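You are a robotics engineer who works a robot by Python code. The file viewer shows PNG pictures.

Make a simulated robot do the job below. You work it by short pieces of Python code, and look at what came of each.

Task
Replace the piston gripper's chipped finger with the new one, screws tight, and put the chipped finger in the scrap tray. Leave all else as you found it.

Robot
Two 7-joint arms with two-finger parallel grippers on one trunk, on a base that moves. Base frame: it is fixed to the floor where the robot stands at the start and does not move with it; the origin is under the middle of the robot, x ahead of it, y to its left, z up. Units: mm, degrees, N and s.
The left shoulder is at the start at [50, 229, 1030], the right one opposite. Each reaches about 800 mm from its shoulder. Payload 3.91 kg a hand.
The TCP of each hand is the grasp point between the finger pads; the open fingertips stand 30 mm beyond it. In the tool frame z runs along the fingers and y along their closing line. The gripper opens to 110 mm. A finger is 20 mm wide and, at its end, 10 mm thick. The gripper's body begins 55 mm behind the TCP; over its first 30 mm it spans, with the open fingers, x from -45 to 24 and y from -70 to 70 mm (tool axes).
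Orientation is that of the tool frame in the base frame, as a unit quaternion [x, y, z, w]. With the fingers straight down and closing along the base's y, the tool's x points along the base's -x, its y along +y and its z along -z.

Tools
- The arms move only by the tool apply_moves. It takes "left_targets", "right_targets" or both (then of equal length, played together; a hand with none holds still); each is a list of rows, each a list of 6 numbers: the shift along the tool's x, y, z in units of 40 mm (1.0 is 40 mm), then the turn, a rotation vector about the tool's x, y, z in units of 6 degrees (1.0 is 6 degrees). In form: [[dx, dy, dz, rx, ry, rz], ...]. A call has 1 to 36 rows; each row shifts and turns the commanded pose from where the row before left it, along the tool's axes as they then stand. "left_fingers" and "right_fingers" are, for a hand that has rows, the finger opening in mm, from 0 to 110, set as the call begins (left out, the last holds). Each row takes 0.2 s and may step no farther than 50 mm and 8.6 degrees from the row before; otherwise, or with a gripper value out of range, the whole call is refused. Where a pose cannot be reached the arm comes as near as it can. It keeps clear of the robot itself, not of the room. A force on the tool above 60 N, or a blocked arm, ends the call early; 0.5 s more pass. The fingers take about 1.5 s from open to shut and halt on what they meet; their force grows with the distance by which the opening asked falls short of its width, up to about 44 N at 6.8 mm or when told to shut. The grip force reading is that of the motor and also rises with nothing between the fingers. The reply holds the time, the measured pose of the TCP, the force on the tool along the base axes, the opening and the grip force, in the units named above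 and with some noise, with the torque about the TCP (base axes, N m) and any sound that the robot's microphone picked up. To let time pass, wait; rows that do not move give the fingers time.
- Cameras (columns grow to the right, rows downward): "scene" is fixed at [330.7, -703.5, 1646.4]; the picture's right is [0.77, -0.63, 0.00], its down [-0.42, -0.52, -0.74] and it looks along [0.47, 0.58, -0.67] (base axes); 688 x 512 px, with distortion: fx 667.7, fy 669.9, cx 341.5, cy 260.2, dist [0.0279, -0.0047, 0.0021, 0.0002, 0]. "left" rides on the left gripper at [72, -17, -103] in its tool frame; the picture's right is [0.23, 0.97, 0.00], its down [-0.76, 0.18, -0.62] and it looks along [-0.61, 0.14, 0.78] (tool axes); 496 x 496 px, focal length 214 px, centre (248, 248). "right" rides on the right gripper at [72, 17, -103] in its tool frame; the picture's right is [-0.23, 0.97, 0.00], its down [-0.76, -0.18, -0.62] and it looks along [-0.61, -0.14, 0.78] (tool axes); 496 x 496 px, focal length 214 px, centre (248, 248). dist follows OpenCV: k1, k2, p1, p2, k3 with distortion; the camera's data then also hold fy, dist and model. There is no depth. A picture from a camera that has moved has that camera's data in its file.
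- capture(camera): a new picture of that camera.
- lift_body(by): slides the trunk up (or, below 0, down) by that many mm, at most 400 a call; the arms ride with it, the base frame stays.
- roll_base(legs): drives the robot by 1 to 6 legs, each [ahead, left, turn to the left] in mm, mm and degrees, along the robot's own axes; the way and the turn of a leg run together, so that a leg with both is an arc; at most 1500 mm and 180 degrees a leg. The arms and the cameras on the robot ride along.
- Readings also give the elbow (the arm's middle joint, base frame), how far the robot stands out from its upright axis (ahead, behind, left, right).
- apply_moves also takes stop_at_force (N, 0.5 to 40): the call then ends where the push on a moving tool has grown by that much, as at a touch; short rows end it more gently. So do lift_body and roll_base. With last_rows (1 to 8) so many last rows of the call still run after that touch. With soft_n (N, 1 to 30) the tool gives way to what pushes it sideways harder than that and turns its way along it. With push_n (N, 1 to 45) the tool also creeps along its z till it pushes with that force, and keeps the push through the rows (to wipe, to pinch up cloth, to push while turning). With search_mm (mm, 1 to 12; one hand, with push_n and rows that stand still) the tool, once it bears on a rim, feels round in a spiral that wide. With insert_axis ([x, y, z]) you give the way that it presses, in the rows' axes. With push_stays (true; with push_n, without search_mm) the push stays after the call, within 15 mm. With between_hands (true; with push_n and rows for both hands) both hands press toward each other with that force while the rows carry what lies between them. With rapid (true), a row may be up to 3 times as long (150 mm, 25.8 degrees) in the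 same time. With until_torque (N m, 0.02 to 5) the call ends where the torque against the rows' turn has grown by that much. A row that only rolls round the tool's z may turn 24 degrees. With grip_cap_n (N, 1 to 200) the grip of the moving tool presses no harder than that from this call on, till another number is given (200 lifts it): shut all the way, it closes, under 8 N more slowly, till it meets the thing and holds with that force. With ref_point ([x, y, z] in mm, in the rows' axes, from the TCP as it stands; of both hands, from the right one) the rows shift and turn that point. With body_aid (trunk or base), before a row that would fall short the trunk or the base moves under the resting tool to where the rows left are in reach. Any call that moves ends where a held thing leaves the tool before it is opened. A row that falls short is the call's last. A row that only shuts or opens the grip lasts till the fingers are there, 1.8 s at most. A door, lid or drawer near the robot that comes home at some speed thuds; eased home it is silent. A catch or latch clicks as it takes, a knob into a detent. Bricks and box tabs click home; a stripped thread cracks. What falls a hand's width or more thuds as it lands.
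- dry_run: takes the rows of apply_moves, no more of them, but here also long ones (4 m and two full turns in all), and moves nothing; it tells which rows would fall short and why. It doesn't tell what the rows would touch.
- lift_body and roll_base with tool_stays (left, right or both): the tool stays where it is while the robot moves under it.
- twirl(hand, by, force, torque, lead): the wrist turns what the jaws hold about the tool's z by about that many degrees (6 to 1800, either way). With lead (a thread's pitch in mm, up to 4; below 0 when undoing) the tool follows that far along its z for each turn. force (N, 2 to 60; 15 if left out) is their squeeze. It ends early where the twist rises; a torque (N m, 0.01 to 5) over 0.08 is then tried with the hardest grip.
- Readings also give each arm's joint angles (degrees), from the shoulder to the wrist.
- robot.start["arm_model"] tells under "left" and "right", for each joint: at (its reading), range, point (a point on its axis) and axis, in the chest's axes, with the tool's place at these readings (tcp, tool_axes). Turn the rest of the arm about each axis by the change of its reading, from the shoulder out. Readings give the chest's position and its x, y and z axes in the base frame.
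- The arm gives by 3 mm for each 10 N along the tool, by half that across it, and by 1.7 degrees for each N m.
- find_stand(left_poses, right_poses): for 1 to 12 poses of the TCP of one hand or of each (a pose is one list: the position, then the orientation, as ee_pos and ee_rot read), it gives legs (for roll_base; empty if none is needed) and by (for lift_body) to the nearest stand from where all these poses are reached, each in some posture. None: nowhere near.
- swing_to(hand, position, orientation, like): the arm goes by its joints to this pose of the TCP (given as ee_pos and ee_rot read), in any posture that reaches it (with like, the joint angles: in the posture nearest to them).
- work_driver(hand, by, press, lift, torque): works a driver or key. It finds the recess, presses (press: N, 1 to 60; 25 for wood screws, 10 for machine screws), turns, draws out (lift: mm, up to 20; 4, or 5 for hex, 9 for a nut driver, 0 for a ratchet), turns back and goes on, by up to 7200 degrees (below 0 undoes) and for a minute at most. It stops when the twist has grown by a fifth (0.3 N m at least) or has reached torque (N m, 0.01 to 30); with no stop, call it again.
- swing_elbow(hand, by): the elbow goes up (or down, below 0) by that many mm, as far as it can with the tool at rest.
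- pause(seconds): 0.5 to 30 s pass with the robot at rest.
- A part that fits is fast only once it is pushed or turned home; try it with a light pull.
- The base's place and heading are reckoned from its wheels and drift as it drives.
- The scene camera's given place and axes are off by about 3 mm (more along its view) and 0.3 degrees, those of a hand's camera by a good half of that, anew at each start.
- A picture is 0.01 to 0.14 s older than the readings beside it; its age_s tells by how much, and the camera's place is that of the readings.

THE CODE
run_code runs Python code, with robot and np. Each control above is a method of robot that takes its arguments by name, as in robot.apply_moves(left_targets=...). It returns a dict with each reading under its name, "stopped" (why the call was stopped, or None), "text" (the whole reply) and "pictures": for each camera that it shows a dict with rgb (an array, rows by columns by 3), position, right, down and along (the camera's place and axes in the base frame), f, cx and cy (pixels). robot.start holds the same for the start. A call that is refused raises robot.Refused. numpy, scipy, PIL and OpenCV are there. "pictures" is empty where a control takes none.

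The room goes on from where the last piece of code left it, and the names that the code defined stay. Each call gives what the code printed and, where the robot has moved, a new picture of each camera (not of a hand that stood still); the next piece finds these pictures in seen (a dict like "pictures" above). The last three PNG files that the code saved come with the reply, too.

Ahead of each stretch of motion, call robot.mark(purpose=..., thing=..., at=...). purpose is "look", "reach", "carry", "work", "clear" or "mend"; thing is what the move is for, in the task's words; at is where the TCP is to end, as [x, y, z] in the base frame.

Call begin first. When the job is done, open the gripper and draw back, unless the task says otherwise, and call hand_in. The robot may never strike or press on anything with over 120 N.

Request:
begin()

```text
The code runs in /workdir/runs/start0.
clock: 0.0
left_ee_pos: [447.5, 54.9, 1114.5]
left_ee_rot: [0.0, 1.0, 0.0, 0.0]
left_force: [-0.3, 0.5, 0.2]
left_ft_torque: [0.03, 0.0, -0.02]
left_finger_gap: 110.2
left_grasp_force: 0.0
left_joint angles: [116.7, 15.1, -77.2, 73.0, -69.0, 115.2, -114.4]
left_elbow: [322.3, 291.3, 1173.1]
right_ee_pos: [347.7, -229.4, 1155.5]
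right_ee_rot: [-0.001, 1.0, 0.001, 0.0]
right_force: [0.1, 0.0, -0.8]
right_ft_torque: [0.02, 0.01, 0.01]
right_finger_gap: 109.9
right_grasp_force: 0.1
right_joint angles: [141.8, 47.2, -97.2, 97.0, -49.2, 115.2, -123.0]
right_elbow: [189.3, -442.9, 1207.3]
trunk travel left (down, up): [-250.0, 253.0]
robot x, y, heading: [-1.0, 2.5, -0.0]
stands out: [493.0, 295.0, 359.0, 508.0]
chest position: [0.4, -0.3, 1030.6]
chest axes: [[1.0, 0.0, 0.0], [0.0, 1.0, 0.0], [0.0, 0.0, 1.0]]
at 0 s; pictures: scene, right, left
```

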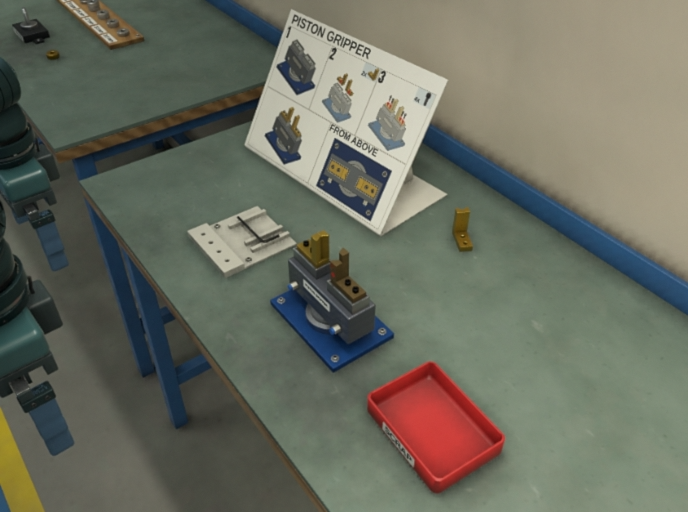

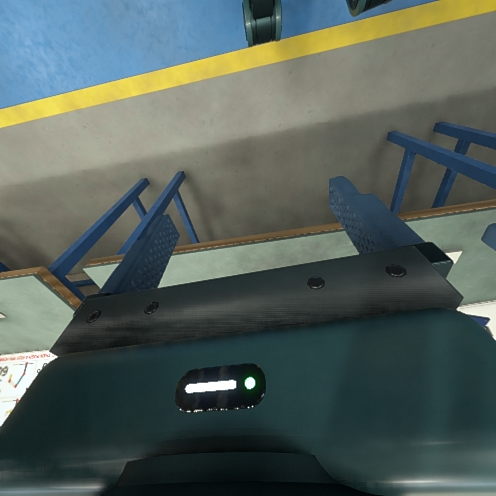

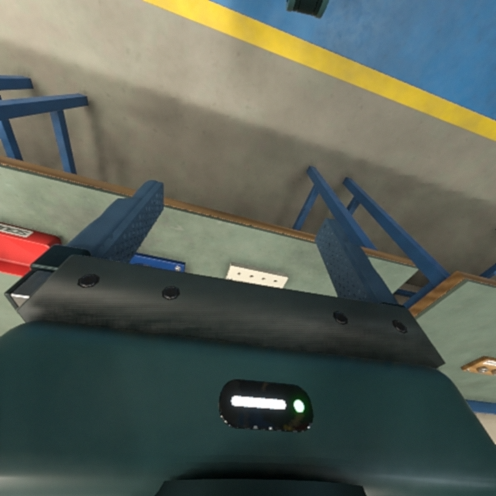

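```python
from PIL import Image
import cv2, json
print(robot.start.keys())
print({k:v for k,v in robot.start.items() if k not in ('pictures','text')})
P=robot.start['pictures']
for k,p in P.items():
    print(k,{a:b for a,b in p.items() if a!='rgb'})
def crop(p,x0,y0,x1,y1,s,name):
    im=p['rgb'] if isinstance(p,dict) else p
    c=im[y0:y1,x0:x1]
    c=cv2.resize(c,None,fx=s,fy=s,interpolation=cv2.INTER_CUBIC)
    Image.fromarray(c).save(name)
crop(P['scene'],240,0,460,240,4,'a.png')
crop(P['scene'],260,215,410,380,6,'b.png')
crop(P['scene'],180,195,310,290,7,'c.png')
```

```text
dict_keys(['stopped', 'text', 'clock', 'left_ee_pos', 'left_ee_rot', 'left_force', 'left_ft_torque', 'left_finger_gap', 'left_grasp_force', 'left_joint angles', 'left_elbow', 'right_ee_pos', 'right_ee_rot', 'right_force', 'right_ft_torque', 'right_finger_gap', 'right_grasp_force', 'right_joint angles', 'right_elbow', 'trunk travel left (down, up)', 'robot x, y, heading', 'stands out', 'chest position', 'chest axes', 'pictures', 'arm_model'])
{'stopped': None, 'clock': 0.0, 'left_ee_pos': [447.5, 54.9, 1114.5], 'left_ee_rot': [0.0, 1.0, 0.0, 0.0], 'left_force': [-0.3, 0.5, 0.2], 'left_ft_torque': [0.03, 0.0, -0.02], 'left_finger_gap': 110.2, 'left_grasp_force': 0.0, 'left_joint angles': [116.7, 15.1, -77.2, 73.0, -69.0, 115.2, -114.4], 'left_elbow': [322.3, 291.3, 1173.1], 'right_ee_pos': [347.7, -229.4, 1155.5], 'right_ee_rot': [-0.001, 1.0, 0.001, 0.0], 'right_force': [0.1, 0.0, -0.8], 'right_ft_torque': [0.02, 0.01, 0.01], 'right_finger_gap': 109.9, 'right_grasp_force': 0.1, 'right_joint angles': [141.8, 47.2, -97.2, 97.0, -49.2, 115.2, -123.0], 'right_elbow': [189.3, -442.9, 1207.3], 'trunk travel left (down, up)': [-250.0, 253.0], 'robot x, y, heading': [-1.0, 2.5, -0.0], 'stands out': [493.0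, 295.0, 359.0, 508.0], 'chest position': [0.4, -0.3, 1030.6], 'chest axes': [[1.0, 0.0, 0.0], [0.0, 1.0, 0.0], [0.0, 0.0, 1.0]], 'arm_model': {'left': {'at': [116.68, 15.11, -77.19, 73.04, -69.04, 115.16, -114.38], 'range': [[-66.0, 170.0], [-23.0, 147.0], [-147.0, 147.0], [2.0, 144.0], [-164.0, 164.0], [-115.0, 115.0], [-172.0, 172.0]], 'point': [[50.0, 164.6, 0.0], [50.0, 229.0, 0.0], [130.2, 253.2, 40.3], [320.0, 291.0, 140.6], [371.6, 222.3, 187.9], [447.8, 54.2, 274.7], [447.8, 54.2, 219.7]], 'axis': [[0.0, -1.0, 0.0], [-0.4491, 0.0, 0.8935], [-0.8626, -0.2607, -0.4336], [0.4896, -0.2141, -0.8453], [-0.3736, 0.8244, -0.4252], [0.9108, 0.4127, -0.0001], [0.0001, 0.0001, 1.0]], 'slides': [False, False, False, False, False, False, False], 'tcp': [447.8, 54.1, 84.7], 'tool_axes': [[-1.0, 0.0, 0.0001], [0.0, 1.0, -0.0001], [-0.0001, -0.0001, -1.0]]}, 'right': {'at': [141.84, 47.18, -97.2, 97.04, -49.23, 115.16, -122.98], 'range': [[-66.0, 170.0], [-23.0, 147.0], [-147.0, 147.0], [2.0, 144.0], [-164.0, 164.0], [-115.0, 115.0], [-172.0, 172.0]], 'point': [[50.0, -164.6, 0.0], [50.0, -229.0, 0.0], [89.1, -297.2, 49.7], [191.1, -442.9, 175.6], [248.1, -382.9, 228.3], [348.6, -228.0, 315.1], [348.6, -228.0, 260.1]], 'axis': [[0.0, -1.0, 0.0], [0.7863, 0.0, -0.6178], [0.4199, -0.7335, 0.5345], [-0.7233, 0.0852, 0.6852], [0.4925, 0.7592, 0.4255], [-0.8389, 0.5443, -0.0001], [0.0003, 0.0002, -1.0]], 'slides': [False, False, False, False, False, False, False], 'tcp': [348.6, -228.0, 125.1], 'tool_axes': [[-1.0, -0.0001, -0.0003], [-0.0001, 1.0, 0.0002], [0.0003, 0.0002, -1.0]]}}}
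scene {'position': array([ 330.7, -703.5, 1646.4]), 'right': array([ 0.7749, -0.6321,  0.    ]), 'down': array([-0.4221, -0.5175, -0.7443]), 'along': array([ 0.4705,  0.5768, -0.6678]), 'f': 667.7, 'cx': 341.5, 'cy': 260.2, 'fy': 669.9, 'dist': array([ 0.0279, -0.0047,  0.0021,  0.0002,  0.    ]), 'model': 'radial', 'age_s': 0.089}
right {'position': array([ 276.3, -211.2, 1257.4]), 'right': array([0.2266, 0.974 , 0.0015]), 'down': array([ 0.7615, -0.1781,  0.6231]), 'along': array([ 0.6073, -0.14  , -0.7821]), 'f': 213.8, 'cx': 248.0, 'cy': 248.0, 'age_s': 0.033}
left {'position': array([ 376.3,   37.8, 1216.2]), 'right': array([-2.274e-01,  9.738e-01, -4.000e-04]), 'down': array([0.7613, 0.178 , 0.6235]), 'along': array([ 0.6072,  0.1415, -0.7818]), 'f': 213.8, 'cx': 248.0, 'cy': 248.0, 'age_s': 0.019}
at 0 s; pictures: a.png, b.png, c.png
```

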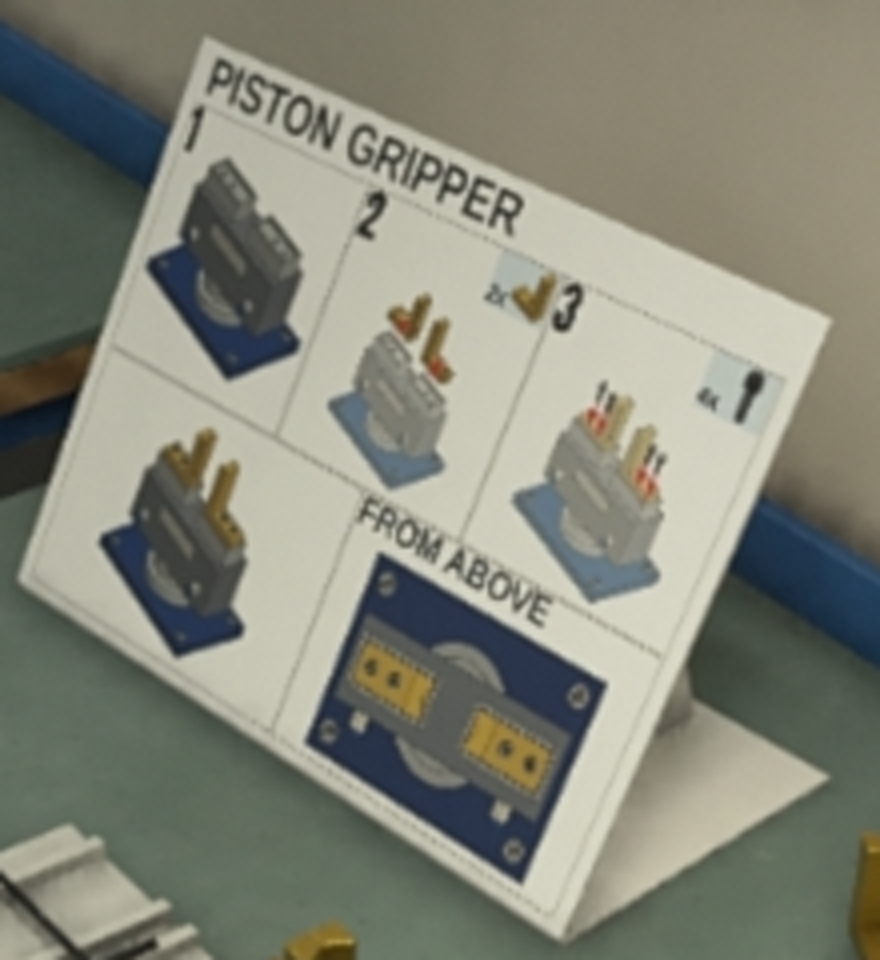

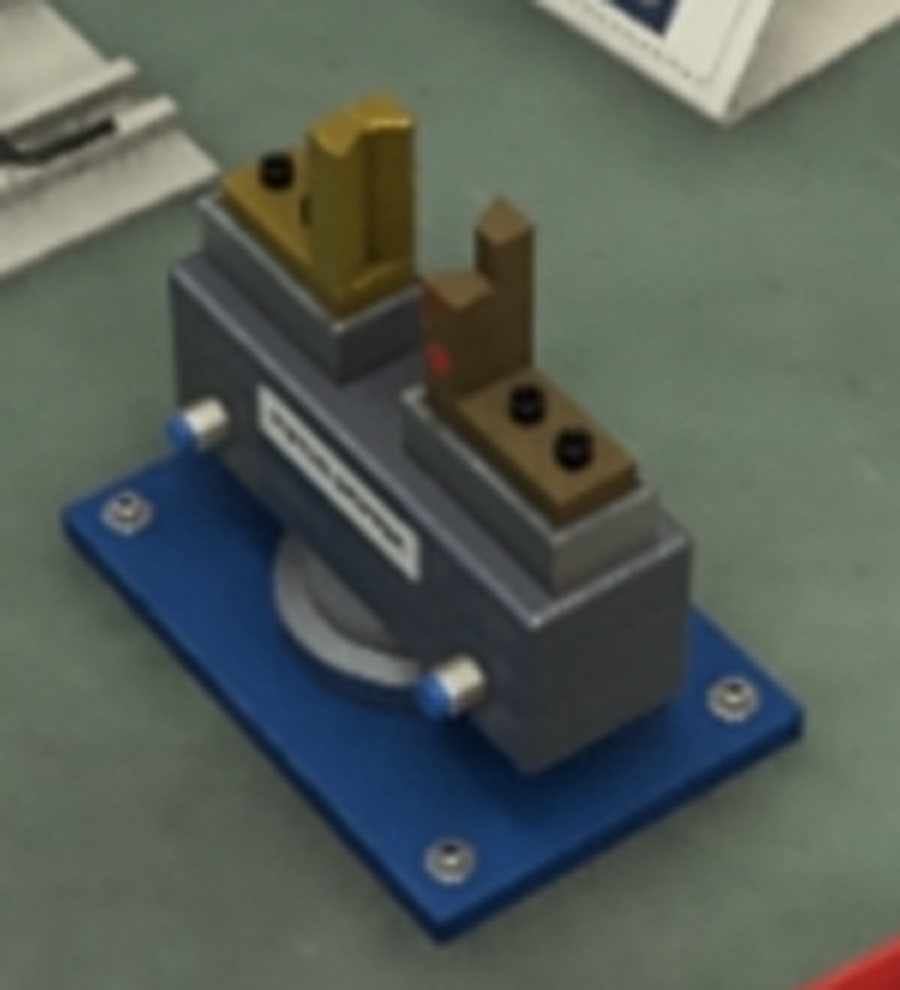

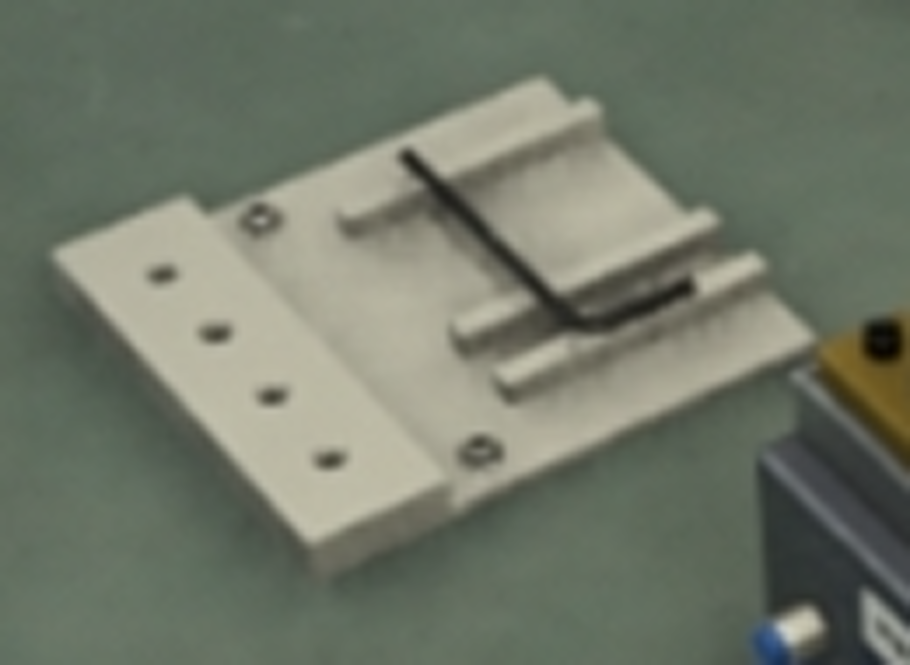

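```python
from scipy.spatial.transform import Rotation as Rot
from scipy.optimize import least_squares
def ray(p,u,v):
    if 'dist' in p:
        K=np.array([[p['f'],0,p['cx']],[0,p['fy'],p['cy']],[0,0,1]])
        x,y=cv2.undistortPoints(np.array([[[u,v]]],float),K,np.array(p['dist']))[0,0]
    else:
        x=(u-p['cx'])/p['f'];y=(v-p['cy'])/p['f']
    d=np.array(p['along'])+x*np.array(p['right'])+y*np.array(p['down'])
    return np.array(p['position'],float),d/np.linalg.norm(d)
def proj(p,X):
    X=np.atleast_2d(np.array(X,float))-p['position']
    z=X@p['along'];x=X@p['right']/z;y=X@p['down']/z
    if 'dist' in p:
        k1,k2,p1,p2,k3=p['dist'];r2=x*x+y*y;s=1+k1*r2+k2*r2*r2+k3*r2**3
        x,y=x*s+2*p1*x*y+p2*(r2+2*x*x),y*s+p1*(r2+2*y*y)+2*p2*x*y
        return np.stack([p['f']*x+p['cx'],p['fy']*y+p['cy']],1)
    return np.stack([p['f']*x+p['cx'],p['f']*y+p['cy']],1)
def onz(p,u,v,z):
    o,d=ray(p,u,v);return o+d*(z-o[2])/d[2]
def tri(obs):
    A=np.zeros((3,3));b=np.zeros(3)
    for p,u,v in obs:
        o,d=ray(p,u,v);M=np.eye(3)-np.outer(d,d);A+=M;b+=M@o
    X=np.linalg.solve(A,b)
    return X,[np.round(proj(p,X)[0]-[u,v],2) for p,u,v in obs]
def avg(cam,n=8):
    ims=[];
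    for i in range(n):
        r=robot.capture(camera=cam);p=r['pictures'][cam];ims.append(p['rgb'].astype(float))
    p=dict(p);p['rgb']=np.clip(np.mean(ims,0),0,255).round().astype(np.uint8);return p
def zoom(p,x0,y0,x1,y1,s,name,gamma=1.0,pts=None,step=None):
    im=p['rgb'] if isinstance(p,dict) else p
    c=im[y0:y1,x0:x1].astype(np.float32)
    c=255*(c/255)**gamma
    c=np.clip(cv2.resize(c,None,fx=s,fy=s,interpolation=cv2.INTER_CUBIC),0,255).astype(np.uint8).copy()
    step=step or (10 if s>=5 else 20)
    for x in range((x0//step+1)*step,x1,step):
        X=int((x-x0+.5)*s);cv2.line(c,(X,0),(X,8),(255,255,0),1);cv2.putText(c,str(x),(X-12,20),0,.38,(255,255,0),1)
    for y in range((y0//step+1)*step,y1,step):
        Y=int((y-y0+.5)*s);cv2.line(c,(0,Y),(8,Y),(255,255,0),1);cv2.putText(c,str(y),(10,Y+4),0,.38,(255,255,0),1)
    if pts is not None:
        for u,v in pts: cv2.drawMarker(c,(int((u-x0+.5)*s),int((v-y0+.5)*s)),(255,0,255),cv2.MARKER_CROSS,9,1)
    Image.fromarray(c).save(name)
S0=avg('scene',12);L0=avg('left');R0=avg('right')
zoom(L0,110,235,310,305,6,'a.png')
zoom(S0,180,195,310,290,8,'b.png')
zoom(S0,435,195,495,260,12,'c.png')
```

```text
at 0 s; pictures: a.png, b.png, c.png
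```

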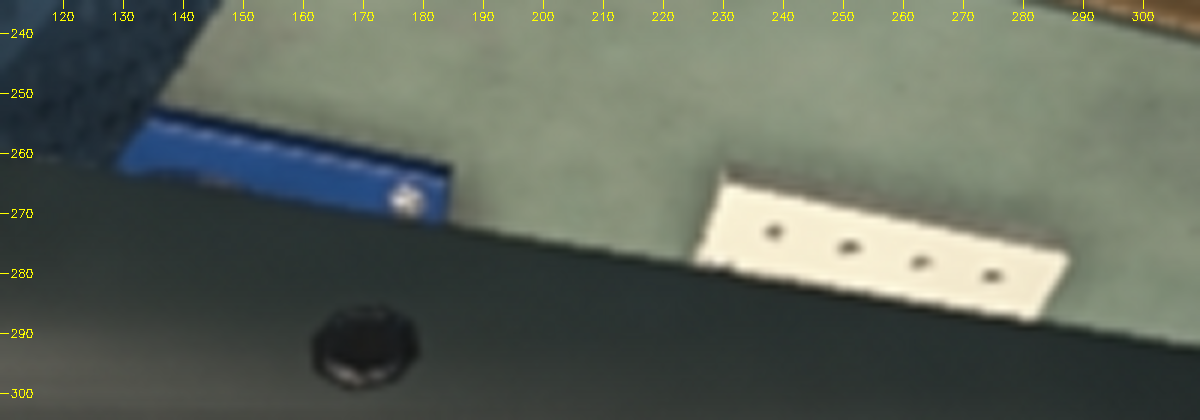

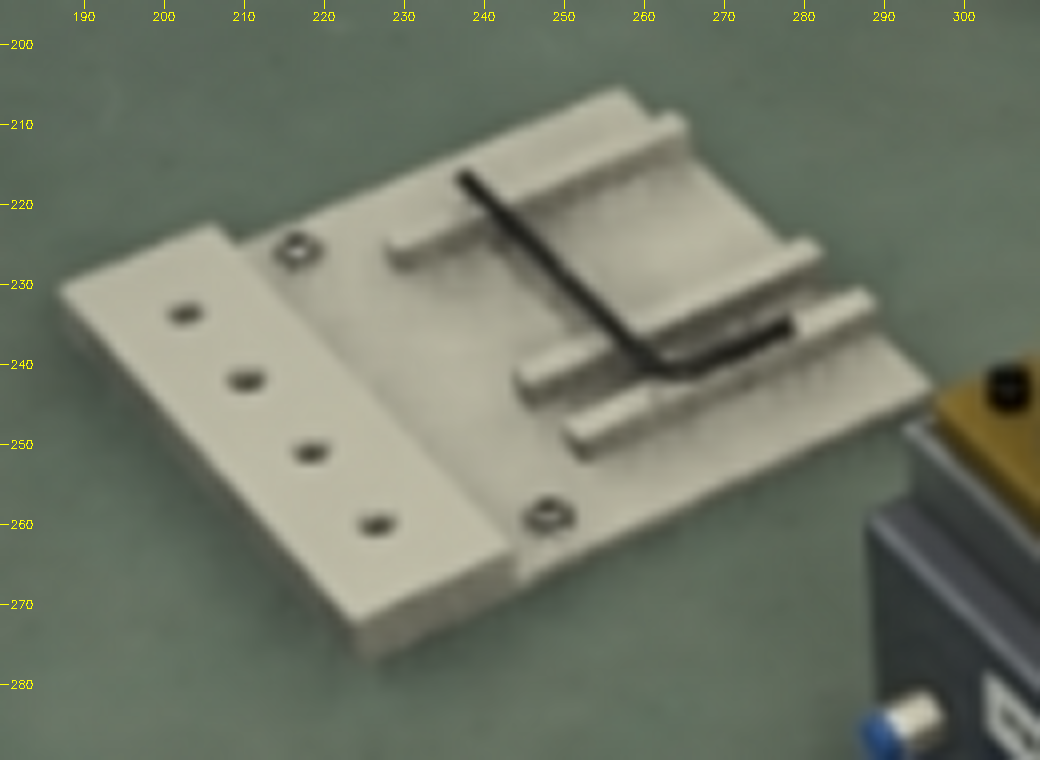

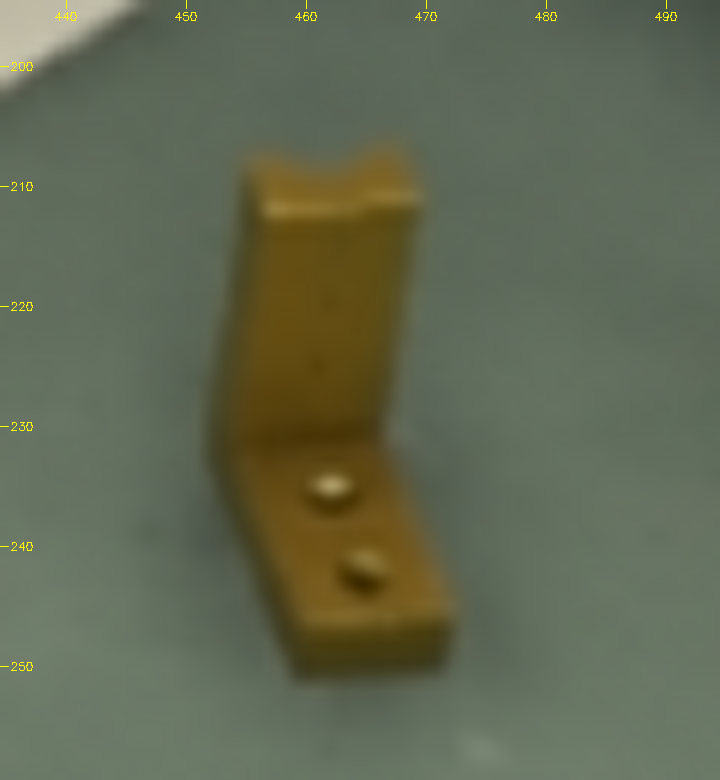

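```python
hs=[(202.6,233.7),(210.3,242.1),(218.4,251.0),(226.6,260.1)]
hl=[(274.8,280.4),(263.0,278.1),(251.0,275.6),(238.5,273.0)]
for a,b in zip(hs,hl): print(tri([(S0,*a),(L0,*b)]))
print('corner',tri([(S0,186.7,230.7),(L0,287.8,277)]),tri([(S0,224,272),(L0,230.2,264.8)]))
print('bolt',tri([(S0,281,300.3),(L0,177.3,267.8)]))
zoom(S0,260,220,410,380,6,'a.png',gamma=.8)
zoom(S0,290,225,380,315,11,'b.png',gamma=.7)
```

```text
(array([728.45779986, 185.24333197, 867.66984762]), [array([-0.02,  0.06]), array([0.03, 0.07])])
(array([727.03908947, 155.77768045, 867.83029739]), [array([-0.02,  0.04]), array([0.02, 0.06])])
(array([725.97838172, 126.51451745, 867.09529027]), [array([-0.01,  0.  ]), array([0.01, 0.03])])
(array([724.24227917,  96.48262221, 867.21116285]), [array([-0.03,  0.05]), array([0.02, 0.07])])
corner (array([710.41255656, 211.29510099, 867.63102892]), [array([-0.01,  0.02]), array([0.02, 0.04])]) (array([704.51492414,  73.5715694 , 866.43739641]), [array([-0.12,  0.31]), array([0.05, 0.28])])
bolt (array([742.12814122, -41.81294375, 864.69551412]), [array([-0.04,  0.07]), array([0.01, 0.08])])
at 0 s; pictures: a.png, b.png
```

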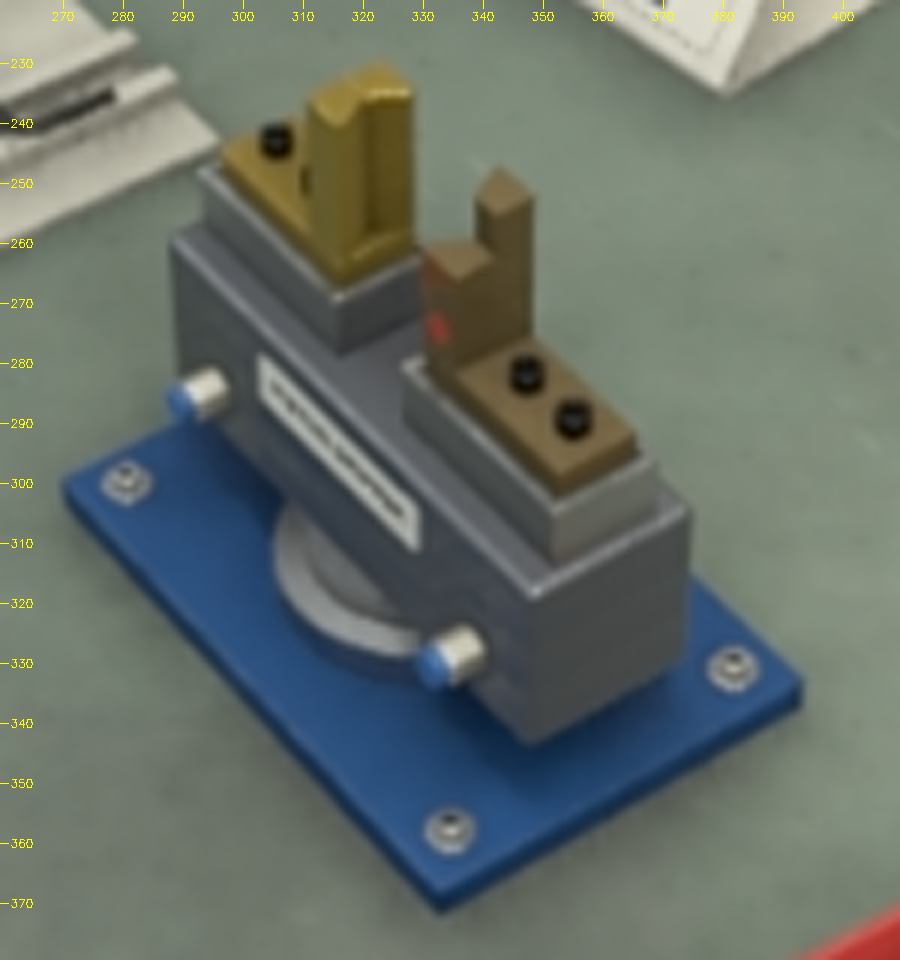

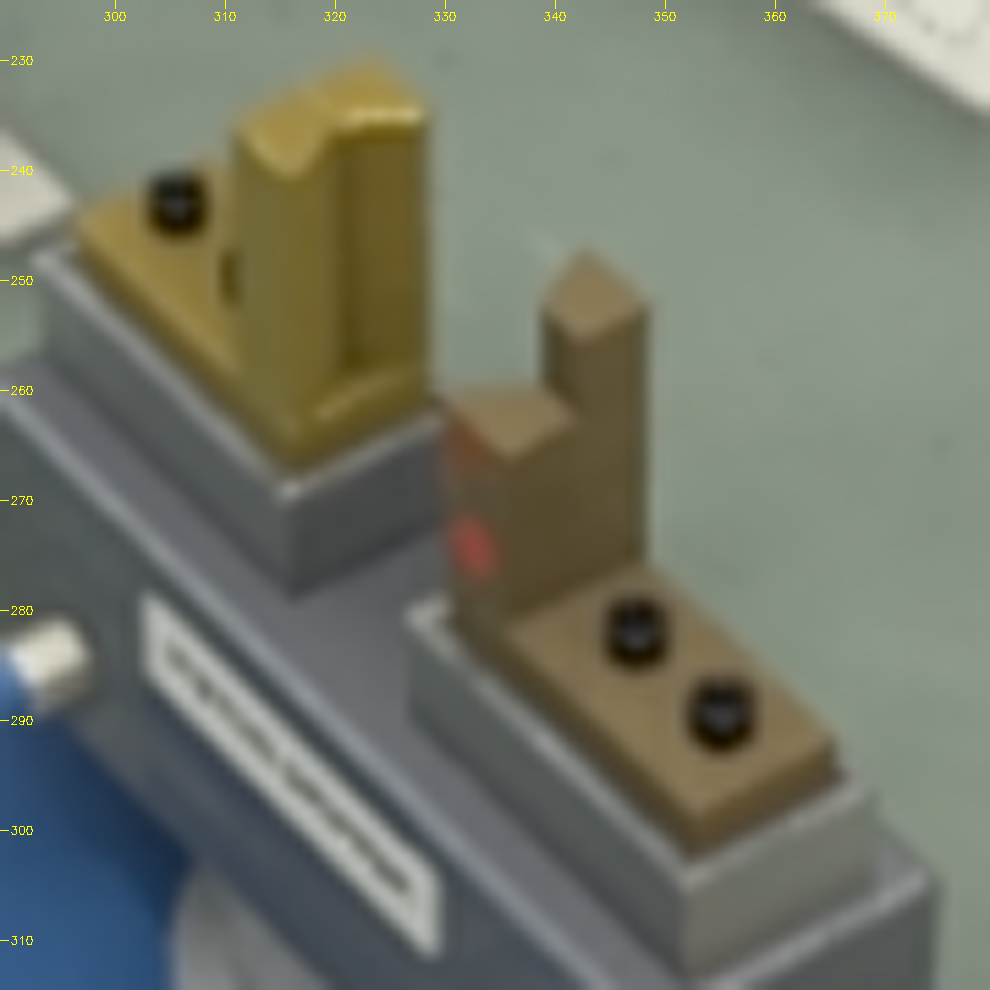

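```python
np.set_printoptions(precision=2,suppress=True)
for n,(u,v) in dict(b1=(280.7,299.8),b2=(334.6,357.7),b3=(381.7,330.8)).items(): print(n,onz(S0,u,v,864))
for n,(u,v) in dict(c1=(270,299.7),c2=(333,368),c3=(393.3,333.3)).items(): print(n,onz(S0,u,v,860))
print('low c2',[onz(S0,333,372,z) for z in (848,850,852)])
print('holder low',[onz(S0,225.5,277.5,z) for z in (848,850,852)])
for z in (940,950,960,970,980):
    print(z,'screws',onz(S0,347.3,281.2,z),onz(S0,355.1,288.5,z),onz(S0,305.7,242.3,z))
for z in (865,870):
    print('key',z,onz(S0,237,216.3,z),onz(S0,262.5,242,z),onz(S0,278.5,235.3,z))
print('new',[onz(S0,u,v,850) for u,v in [(459,251.3),(471.5,250.3),(451.7,233.5)]])
print('newholes',[onz(S0,u,v,858) for u,v in [(462.1,235.7),(464.8,242.2)]])
print('tray',[onz(S0,u,v,875) for u,v in [(367,396),(432,361),(506,436),(438,481)]])
print('sheet',[onz(S0,u,v,850) for u,v in [(245,145),(381,235),(447,194)]])
print('bench',[onz(S0,u,v,850) for u,v in [(80,181),(330,511)]])
```

```text
b1 [742.97 -39.81 864.  ]
b2 [ 735.18 -191.17  864.  ]
b3 [ 826.34 -195.67  864.  ]
c1 [731.52 -25.03 860.  ]
c2 [ 723.06 -202.41  860.  ]
c3 [ 839.51 -208.48  860.  ]
low c2 [array([ 724.29, -200.71,  848.  ]), array([ 723.3 , -201.97,  850.  ]), array([ 722.32, -203.23,  852.  ])]
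holder low [array([708.57,  78.91, 848.  ]), array([707.63,  76.95, 850.  ]), array([706.68,  74.99, 852.  ])]
940 screws [ 804.96 -136.14  940.  ] [ 803.96 -155.87  940.  ] [810.68 -22.59 940.  ]
950 screws [ 798.24 -144.17  950.  ] [ 797.26 -163.62  950.  ] [803.88 -32.23 950.  ]
960 screws [ 791.53 -152.2   960.  ] [ 790.56 -171.37  960.  ] [797.09 -41.87 960.  ]
970 screws [ 784.81 -160.24  970.  ] [ 783.86 -179.13  970.  ] [790.29 -51.51 970.  ]
980 screws [ 778.1  -168.27  980.  ] [ 777.16 -186.88  980.  ] [783.5  -61.15 980.  ]
key 865 [806.54 192.29 865.  ] [801.69  99.72 865.  ] [834.96  96.89 865.  ]
key 870 [803.5  186.55 870.  ] [798.67  94.58 870.  ] [831.73  91.77 870.  ]
new [array([1072.02, -131.42,  850.  ]), array([1091.59, -143.81,  850.  ]), array([1098.43,  -87.96,  850.  ])]
newholes [array([1100.94, -110.64,  858.  ]), array([1091.17, -126.45,  858.  ])]
tray [array([ 721.6 , -281.12,  875.  ]), array([ 837.33, -294.21,  875.  ]), array([ 823.21, -446.86,  875.  ]), array([ 706.02, -435.87,  875.  ])]
sheet [array([966.8 , 413.48, 850.  ]), array([993.2 ,  -7.82, 850.  ]), array([1181.16,    4.31,  850.  ])]
bench [array([630.12, 511.33, 850.  ]), array([ 583.71, -370.46,  850.  ])]
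at 0 s; pictures: none, as the robot has not moved
```

```python
print('wheel',onz(R0,263,46,40),onz(R0,360,14,40),onz(L0,305,15,40))
AM=robot.start['arm_model']
def Rxz(x,z):
    z=np.array(z,float);z/=np.linalg.norm(z);x=np.array(x,float);x=x-z*(x@z);x/=np.linalg.norm(x)
    return np.stack([x,np.cross(z,x),z],1)
def quat(R): return Rot.from_matrix(R).as_quat().tolist()
def pose(p,R): return list(map(float,p))+quat(R)
def fk(hand,q,full=False):
    m=AM[hand];R=np.eye(3);t=np.zeros(3);pts=[]
    for i in range(7):
        a=np.array(m['axis'][i]);a=a/np.linalg.norm(a);p=np.array(m['point'][i])
        pts.append(R@p+t)
        Ri=Rot.from_rotvec(a*np.radians(q[i]-m['at'][i])).as_matrix()
        t=t+R@(p-Ri@p);R=R@Ri
    out=(R@np.array(m['tcp'])+t,R@np.array(m['tool_axes']).T)
    return out+(pts,) if full else out
D=[0,0,-1]
Rm=Rxz([-0.048,-1,0],D); Rn=Rxz([-0.52,-0.85,0],D); R0d=Rxz([-1,0,0],D)
Lp=[pose([803,148,890],Rm),pose([724,96,900],Rm),pose([783,-180,1000],Rm),pose([783,-180,1060],Rm),pose([775,-340,900],Rm),pose([1100,-105,890],Rn)]
Rp=[pose([783,-180,1060],R0d),pose([783,-160,1100],R0d)]
for l,r in [(Lp,Rp),(Lp[:5],Rp),(Lp[:4],Rp),(Lp[5:],None)]:
    kw=dict(left_poses=l)
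    if r: kw['right_poses']=r
    print(robot.find_stand(**kw)['text'])
print(robot.find_stand(right_poses=Lp,left_poses=Rp)['text'])
```

```text
wheel [ 190.79 -125.4    40.  ] [186.91 258.99  40.  ] [148.45 204.51  40.  ]
legs: None
by: None
legs: [[450.0, -150.0, 0.0]]
by: 0.0
legs: [[450.0, -75.0, 0.0]]
by: 0.0
legs: [[375.0, -150.0, 0.0], [0.0, 0.0, -60.0]]
by: 0.0
legs: None
by: None
at 0 s; pictures: scene
```

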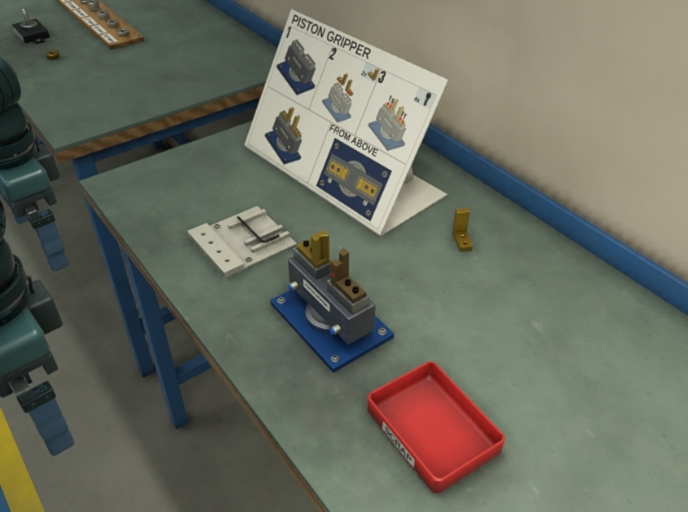

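```python
def rz(deg): return Rot.from_euler('z',deg,degrees=True).as_matrix()
def ik(hand,p,R,chest,th,q0=None,w=0.02):
    Rb=rz(th);pc=Rb.T@(np.array(p,float)-chest);Rc=Rb.T@R
    rg=np.array(AM[hand]['range']);mid=rg.mean(1);half=(rg[:,1]-rg[:,0])/2
    q0=np.clip(np.array(q0 if q0 is not None else [80,40,-70,70,-50,80,-70],float),rg[:,0]+1,rg[:,1]-1)
    def f(q):
        t,Rt=fk(hand,q)
        return np.r_[t-pc,200*Rot.from_matrix(Rt@Rc.T).as_rotvec(),w*30*((q-mid)/half)**3]
    s=least_squares(f,q0,bounds=(rg[:,0],rg[:,1]),max_nfev=60)
    t,Rt,pts=fk(hand,s.x,True)
    return s.x,np.linalg.norm(s.fun[:6]),Rb@pts[3]+chest
for x in (900,950,1000,1050,1100,1150):
    print(x,robot.find_stand(left_poses=[pose([x,130,900],R0d)],right_poses=[pose([x,-330,900],R0d)])['text'].replace('\n',' '))
for b in [(420,-130,1200,-25),(440,-130,1200,-20),(400,-130,1200,-35)]:
    print(b)
    for hand,PP in (('left',Lp),('right',Rp)):
        for q in PP:
            s,e,el=ik(hand,q[:3],Rot.from_quat(q[3:]).as_matrix(),np.array(b[:3]),b[3])
            print(' ',hand,q[:3],s.round(),round(e,1),el.round())
```

```text
900 legs: [[375.0, 0.0, 0.0]] by: 0.0
950 legs: [[450.0, 0.0, 0.0]] by: 0.0
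1000 legs: [[450.0, -75.0, 0.0]] by: 0.0
1050 legs: [[450.0, -75.0, 0.0]] by: 0.0
1100 legs: None by: None
1150 legs: None by: None
(420, -130, 1200, -25)
  left [803.0, 148.0, 890.0] [  23.  107.  -62.  132. -105.   51.  -33.] 0.0 [ 671.  338. 1272.]
  left [724.0, 96.0, 900.0] [ -11.  112.  -37.  144. -114.   45.  -11.] 20.9 [ 717.  306. 1300.]
  left [783.0, -180.0, 1000.0] [ 100.   37. -103.  124.  -87.   80.   17.] 0.0 [ 866.  104. 1240.]
  left [783.0, -180.0, 1060.0] [ 110.   37. -101.  123.  -76.   82.   15.] 0.0 [ 856.  109. 1285.]
  left [775.0, -340.0, 900.0] [  84.    7. -102.   89.  -96.   77.   16.] 0.0 [ 849.  -57. 1161.]
  left [1100.0, -105.0, 890.0] [ 79.  32. -93.  48. -91.  77. -80.] 0.0 [ 868.   74. 1146.]
  right [783.0, -180.0, 1060.0] [ 107.   -4.  -97.   92.  -73.   81. -112.] 0.0 [ 652. -448. 1289.]
  right [783.0, -160.0, 1100.0] [ 113.   -7.  -95.   87.  -67.   83. -113.] 0.0 [ 648. -427. 1317.]
(440, -130, 1200, -20)
  left [803.0, 148.0, 890.0] [  19.  101.  -54.  133. -107.   57.  -31.] 0.0 [ 667.  358. 1247.]
  left [724.0, 96.0, 900.0] [ -30.  113.  -16.  144. -114.   46.   -8.] 24.5 [ 733.  312. 1293.]
  left [783.0, -180.0, 1000.0] [ 101.   30. -103.  122.  -86.   79.   18.] 0.0 [ 870.  102. 1247.]
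  left [783.0, -180.0, 1060.0] [ 111.   30. -101.  121.  -75.   80.   16.] 0.0 [ 859.  108. 1294.]
  left [775.0, -340.0, 900.0] [  83.   -0. -102.   86.  -97.   78.   15.] 0.0 [ 847.  -56. 1156.]
  left [1100.0, -105.0, 890.0] [ 79.  25. -94.  47. -92.  77. -79.] 0.0 [ 871.   79. 1145.]
  right [783.0, -180.0, 1060.0] [ 109.    3.  -98.  101.  -73.   80. -105.] 0.0 [ 687. -461. 1297.]
  right [783.0, -160.0, 1100.0] [ 114.    0.  -96.   97.  -66.   82. -106.] 0.0 [ 682. -441. 1325.]
(400, -130, 1200, -35)
  left [803.0, 148.0, 890.0] [  26.  119.  -77.  132. -102.   38.  -35.] 0.0 [ 690.  290. 1320.]
  left [724.0, 96.0, 900.0] [   3.  120.  -64.  144. -119.   30.   -9.] 21.5 [ 731.  255. 1342.]
  left [783.0, -180.0, 1000.0] [  98.   53. -101.  129.  -89.   84.   19.] 0.0 [ 873.  105. 1223.]
  left [783.0, -180.0, 1060.0] [ 109.   52. -100.  129.  -78.   87.   17.] 0.0 [ 866.  109. 1264.]
  left [775.0, -340.0, 900.0] [  84.   21. -102.   97.  -98.   76.   20.] 0.0 [ 867.  -63. 1164.]
  left [1100.0, -105.0, 890.0] [ 77.  48. -90.  56. -92.  77. -78.] 0.0 [ 874.   81. 1149.]
  right [783.0, -180.0, 1060.0] [ 105.  -17.  -95.   76.  -74.   84. -123.] 0.0 [ 602. -419. 1274.]
  right [783.0, -160.0, 1100.0] [ 111.  -20.  -93.   72.  -68.   86. -124.] 0.0 [ 598. -397. 1302.]
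at 0 s; pictures: scene
```

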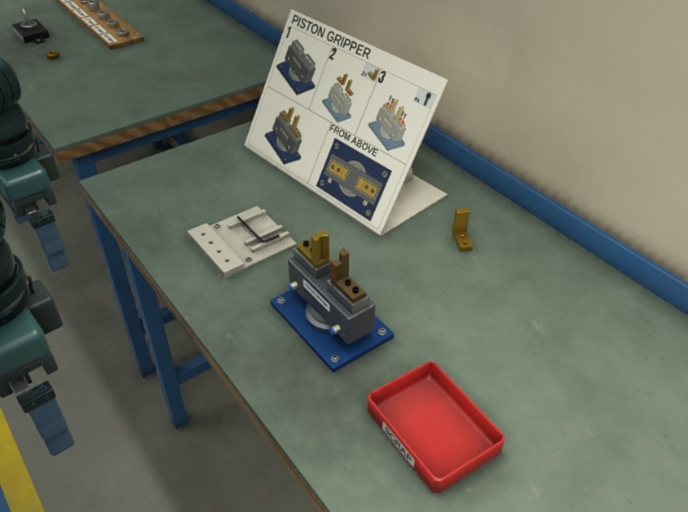

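```python
import itertools,time
def dists(b):
    bx,by,th=b;sh=np.array([bx,by])+rz(th)[:2,:2]@[50,229];sr=np.array([bx,by])+rz(th)[:2,:2]@[50,-229]
    return [round(np.linalg.norm(np.array(p)-sh)) for p in [(1098,-110),(724,96),(726,126),(803,148),(775,-350)]]+[round(np.linalg.norm(np.array((783,-170))-sr))]
for b in [(420,-200,-15),(420,-220,-20),(400,-220,-25),(430,-250,-12),(430,-280,-10),(400,-260,-22),(430,-200,-18)]:
    print(b,dists(b))
for b in [(420,-220,1200,-20),(430,-270,1200,-14),(420,-220,1270,-20)]:
    print(b)
    for hand,PP in (('left',Lp+[pose([726,126,880],Rm),pose([726,126,940],Rm)]),('right',Rp+[pose([760,-400,1100],R0d)])):
        for q in PP:
            s,e,el=ik(hand,q[:3],Rot.from_quat(q[3:]).as_matrix(),np.array(b[:3]),b[3])
            print(' ',hand,q[:3],s.round(),round(e,1),el.round())
```

```text
(420, -200, -15) [583, 215, 231, 309, 435, 458]
(420, -220, -20) [560, 214, 234, 309, 401, 485]
(400, -220, -25) [561, 223, 243, 318, 393, 516]
(430, -250, -12) [576, 238, 257, 332, 400, 472]
(430, -280, -10) [581, 260, 280, 354, 384, 486]
(400, -260, -22) [568, 251, 273, 345, 373, 531]
(430, -200, -18) [561, 199, 216, 293, 419, 459]
(420, -220, 1200, -20)
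  left [803.0, 148.0, 890.0] [ 25. 110. -66. 122. -94.  47. -55.] 0.0 [ 618.  268. 1284.]
  left [724.0, 96.0, 900.0] [  31.  115.  -76.  141. -111.   47.  -35.] 0.0 [ 594.  269. 1299.]
  left [783.0, -180.0, 1000.0] [  98.   50. -101.  132.  -89.   83.    9.] 0.0 [ 823.  116. 1227.]
  left [783.0, -180.0, 1060.0] [ 110.   50. -100.  131.  -77.   85.    7.] 0.0 [ 814.  118. 1270.]
  left [775.0, -340.0, 900.0] [  84.   17. -104.  104.  -99.   76.   16.] 0.0 [ 852.  -59. 1165.]
  left [1100.0, -105.0, 890.0] [ 79.  35. -92.  48. -91.  77. -88.] 0.0 [ 845.   40. 1146.]
  left [726.0, 126.0, 880.0] [  26.  115.  -78.  136. -112.   40.  -39.] 0.0 [ 600.  265. 1305.]
  left [726.0, 126.0, 940.0] [ 52. 124. -85. 141. -99.  57. -52.] 0.0 [ 523.  272. 1297.]
  right [783.0, -180.0, 1060.0] [ 107.  -14.  -96.   83.  -73.   82. -105.] 0.0 [ 688. -463. 1284.]
  right [783.0, -160.0, 1100.0] [ 113.  -17.  -94.   78.  -66.   84. -107.] 0.0 [ 678. -441. 1312.]
  right [760.0, -400.0, 1100.0] [ 113.   26.  -99.  109.  -70.   85. -119.] 0.0 [ 598. -653. 1312.]
(430, -270, 1200, -14)
  left [803.0, 148.0, 890.0] [ 25. 106. -62. 115. -91.  51. -65.] 0.0 [ 586.  239. 1267.]
  left [724.0, 96.0, 900.0] [  37.  113.  -78.  135. -105.   50.  -49.] 0.0 [ 546.  238. 1286.]
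  left [783.0, -180.0, 1000.0] [  98.   53. -101.  134.  -90.   83.    2.] 0.0 [ 787.  119. 1224.]
  left [783.0, -180.0, 1060.0] [ 110.   52. -100.  133.  -77.   86.    0.] 0.0 [ 778.  120. 1265.]
  left [775.0, -340.0, 900.0] [  82.   19. -102.  109. -102.   79.   14.] 0.0 [ 841.  -54. 1154.]
  left [1100.0, -105.0, 890.0] [ 79.  31. -92.  44. -91.  78. -94.] 0.0 [ 831.   13. 1145.]
  left [726.0, 126.0, 880.0] [  35.  113.  -81.  129. -104.   45.  -55.] 0.0 [ 550.  238. 1286.]
  left [726.0, 126.0, 940.0] [ 39. 122. -75. 134. -92.  52. -62.] 0.0 [ 513.  227. 1317.]
  right [783.0, -180.0, 1060.0] [107. -16. -96.  82. -72.  83. -98.] 0.0 [ 721. -472. 1283.]
  right [783.0, -160.0, 1100.0] [ 113.  -19.  -94.   76.  -66.   85. -101.] 0.0 [ 708. -451. 1310.]
  right [760.0, -400.0, 1100.0] [ 115.   25.  -99.  114.  -69.   83. -108.] 0.0 [ 651. -679. 1319.]
(420, -220, 1270, -20)
  left [803.0, 148.0, 890.0] [  11.  101.  -61.  115. -103.   40.  -49.] 0.0 [ 652.  267. 1312.]
  left [724.0, 96.0, 900.0] [  14.  103.  -72.  133. -127.   41.  -23.] 0.0 [ 643.  268. 1323.]
  left [783.0, -180.0, 1000.0] [  84.   49. -101.  130. -103.   81.    9.] 0.0 [ 824.  113. 1243.]
  left [783.0, -180.0, 1060.0] [  96.   50. -101.  132.  -91.   82.    9.] 0.0 [ 823.  115. 1290.]
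  left [775.0, -340.0, 900.0] [  73.   16. -104.   98. -109.   74.   14.] 0.0 [ 839.  -60. 1177.]
  left [1100.0, -105.0, 890.0] [ 71.  29. -89.  36. -94.  71. -93.] 0.0 [ 840.   11. 1177.]
  left [726.0, 126.0, 880.0] [  20.  103.  -81.  127. -126.   37.  -29.] 0.0 [ 637.  271. 1318.]
  left [726.0, 126.0, 940.0] [  25.  114.  -79.  135. -114.   39.  -37.] 0.0 [ 607.  267. 1367.]
  right [783.0, -180.0, 1060.0] [  95.  -14.  -98.   84.  -84.   81. -103.] 0.0 [ 698. -465. 1293.]
  right [783.0, -160.0, 1100.0] [ 101.  -17.  -96.   81.  -78.   83. -104.] 0.0 [ 694. -445. 1325.]
  right [760.0, -400.0, 1100.0] [ 104.   26. -102.  112.  -80.   80. -116.] 0.0 [ 612. -658. 1336.]
at 0 s; pictures: none, as the robot has not moved
```

```python
def show(r,keys=('left','right')):
    print('stopped:',r['stopped'])
    print(r['text'])
robot.mark(purpose='reach',thing='hex key',at=[865,-280,1284])
r=robot.lift_body(by=170)
r=robot.roll_base(legs=[[335,-112.5,-12]])
show(r)
```

```text
stopped: None
clock: 5.1
left_ee_pos: [767.2, -200.8, 1284.7]
left_ee_rot: [0.113, 0.994, 0.0, 0.001]
left_force: [-1.2, 0.4, -0.5]
left_ft_torque: [-0.01, 0.01, 0.02]
left_finger_gap: 110.2
left_grasp_force: 0.1
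left_joint angles: [116.5, 15.1, -76.9, 73.0, -69.2, 115.4, -114.3]
left_elbow: [695.4, 56.3, 1337.5]
right_ee_pos: [605.1, -452.8, 1325.7]
right_ee_rot: [0.113, 0.994, 0.0, 0.0]
right_force: [0.2, 0.9, -0.1]
right_ft_torque: [0.01, 0.0, -0.02]
right_finger_gap: 109.9
right_grasp_force: 0.1
right_joint angles: [141.7, 47.2, -96.9, 97.0, -49.3, 115.3, -122.9]
right_elbow: [401.9, -627.1, 1376.2]
trunk travel left (down, up): [-420.0, 83.0]
robot x, y, heading: [320.2, -152.0, -12.9]
stands out: [492.0, 295.0, 360.0, 508.0]
chest position: [319.0, -152.0, 1199.0]
chest axes: [[0.9739, -0.2271, 0.0005], [0.2271, 0.9739, -0.0006], [-0.0003, 0.0007, 1.0]]
at 5 s; pictures: scene, right, left
```

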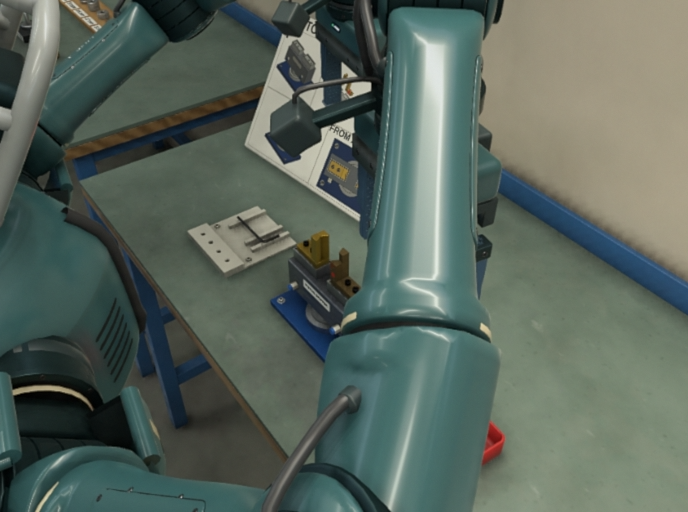

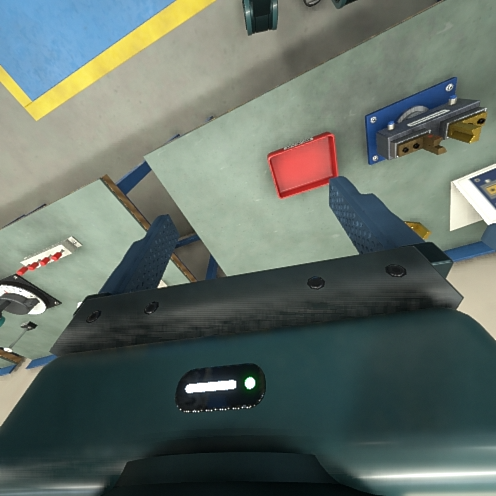

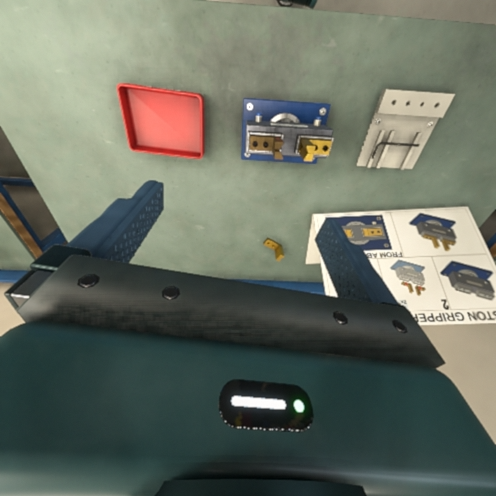

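```python
L1=avg('left');R1=avg('right');S1=avg('scene',4)
zoom(L1,235,85,345,175,9,'a.png',gamma=.8)
zoom(L1,350,80,460,180,9,'b.png',gamma=1.0)
zoom(R1,360,70,496,175,8,'c.png',gamma=.8)
```

```text
at 5 s; pictures: a.png, b.png, c.png
```

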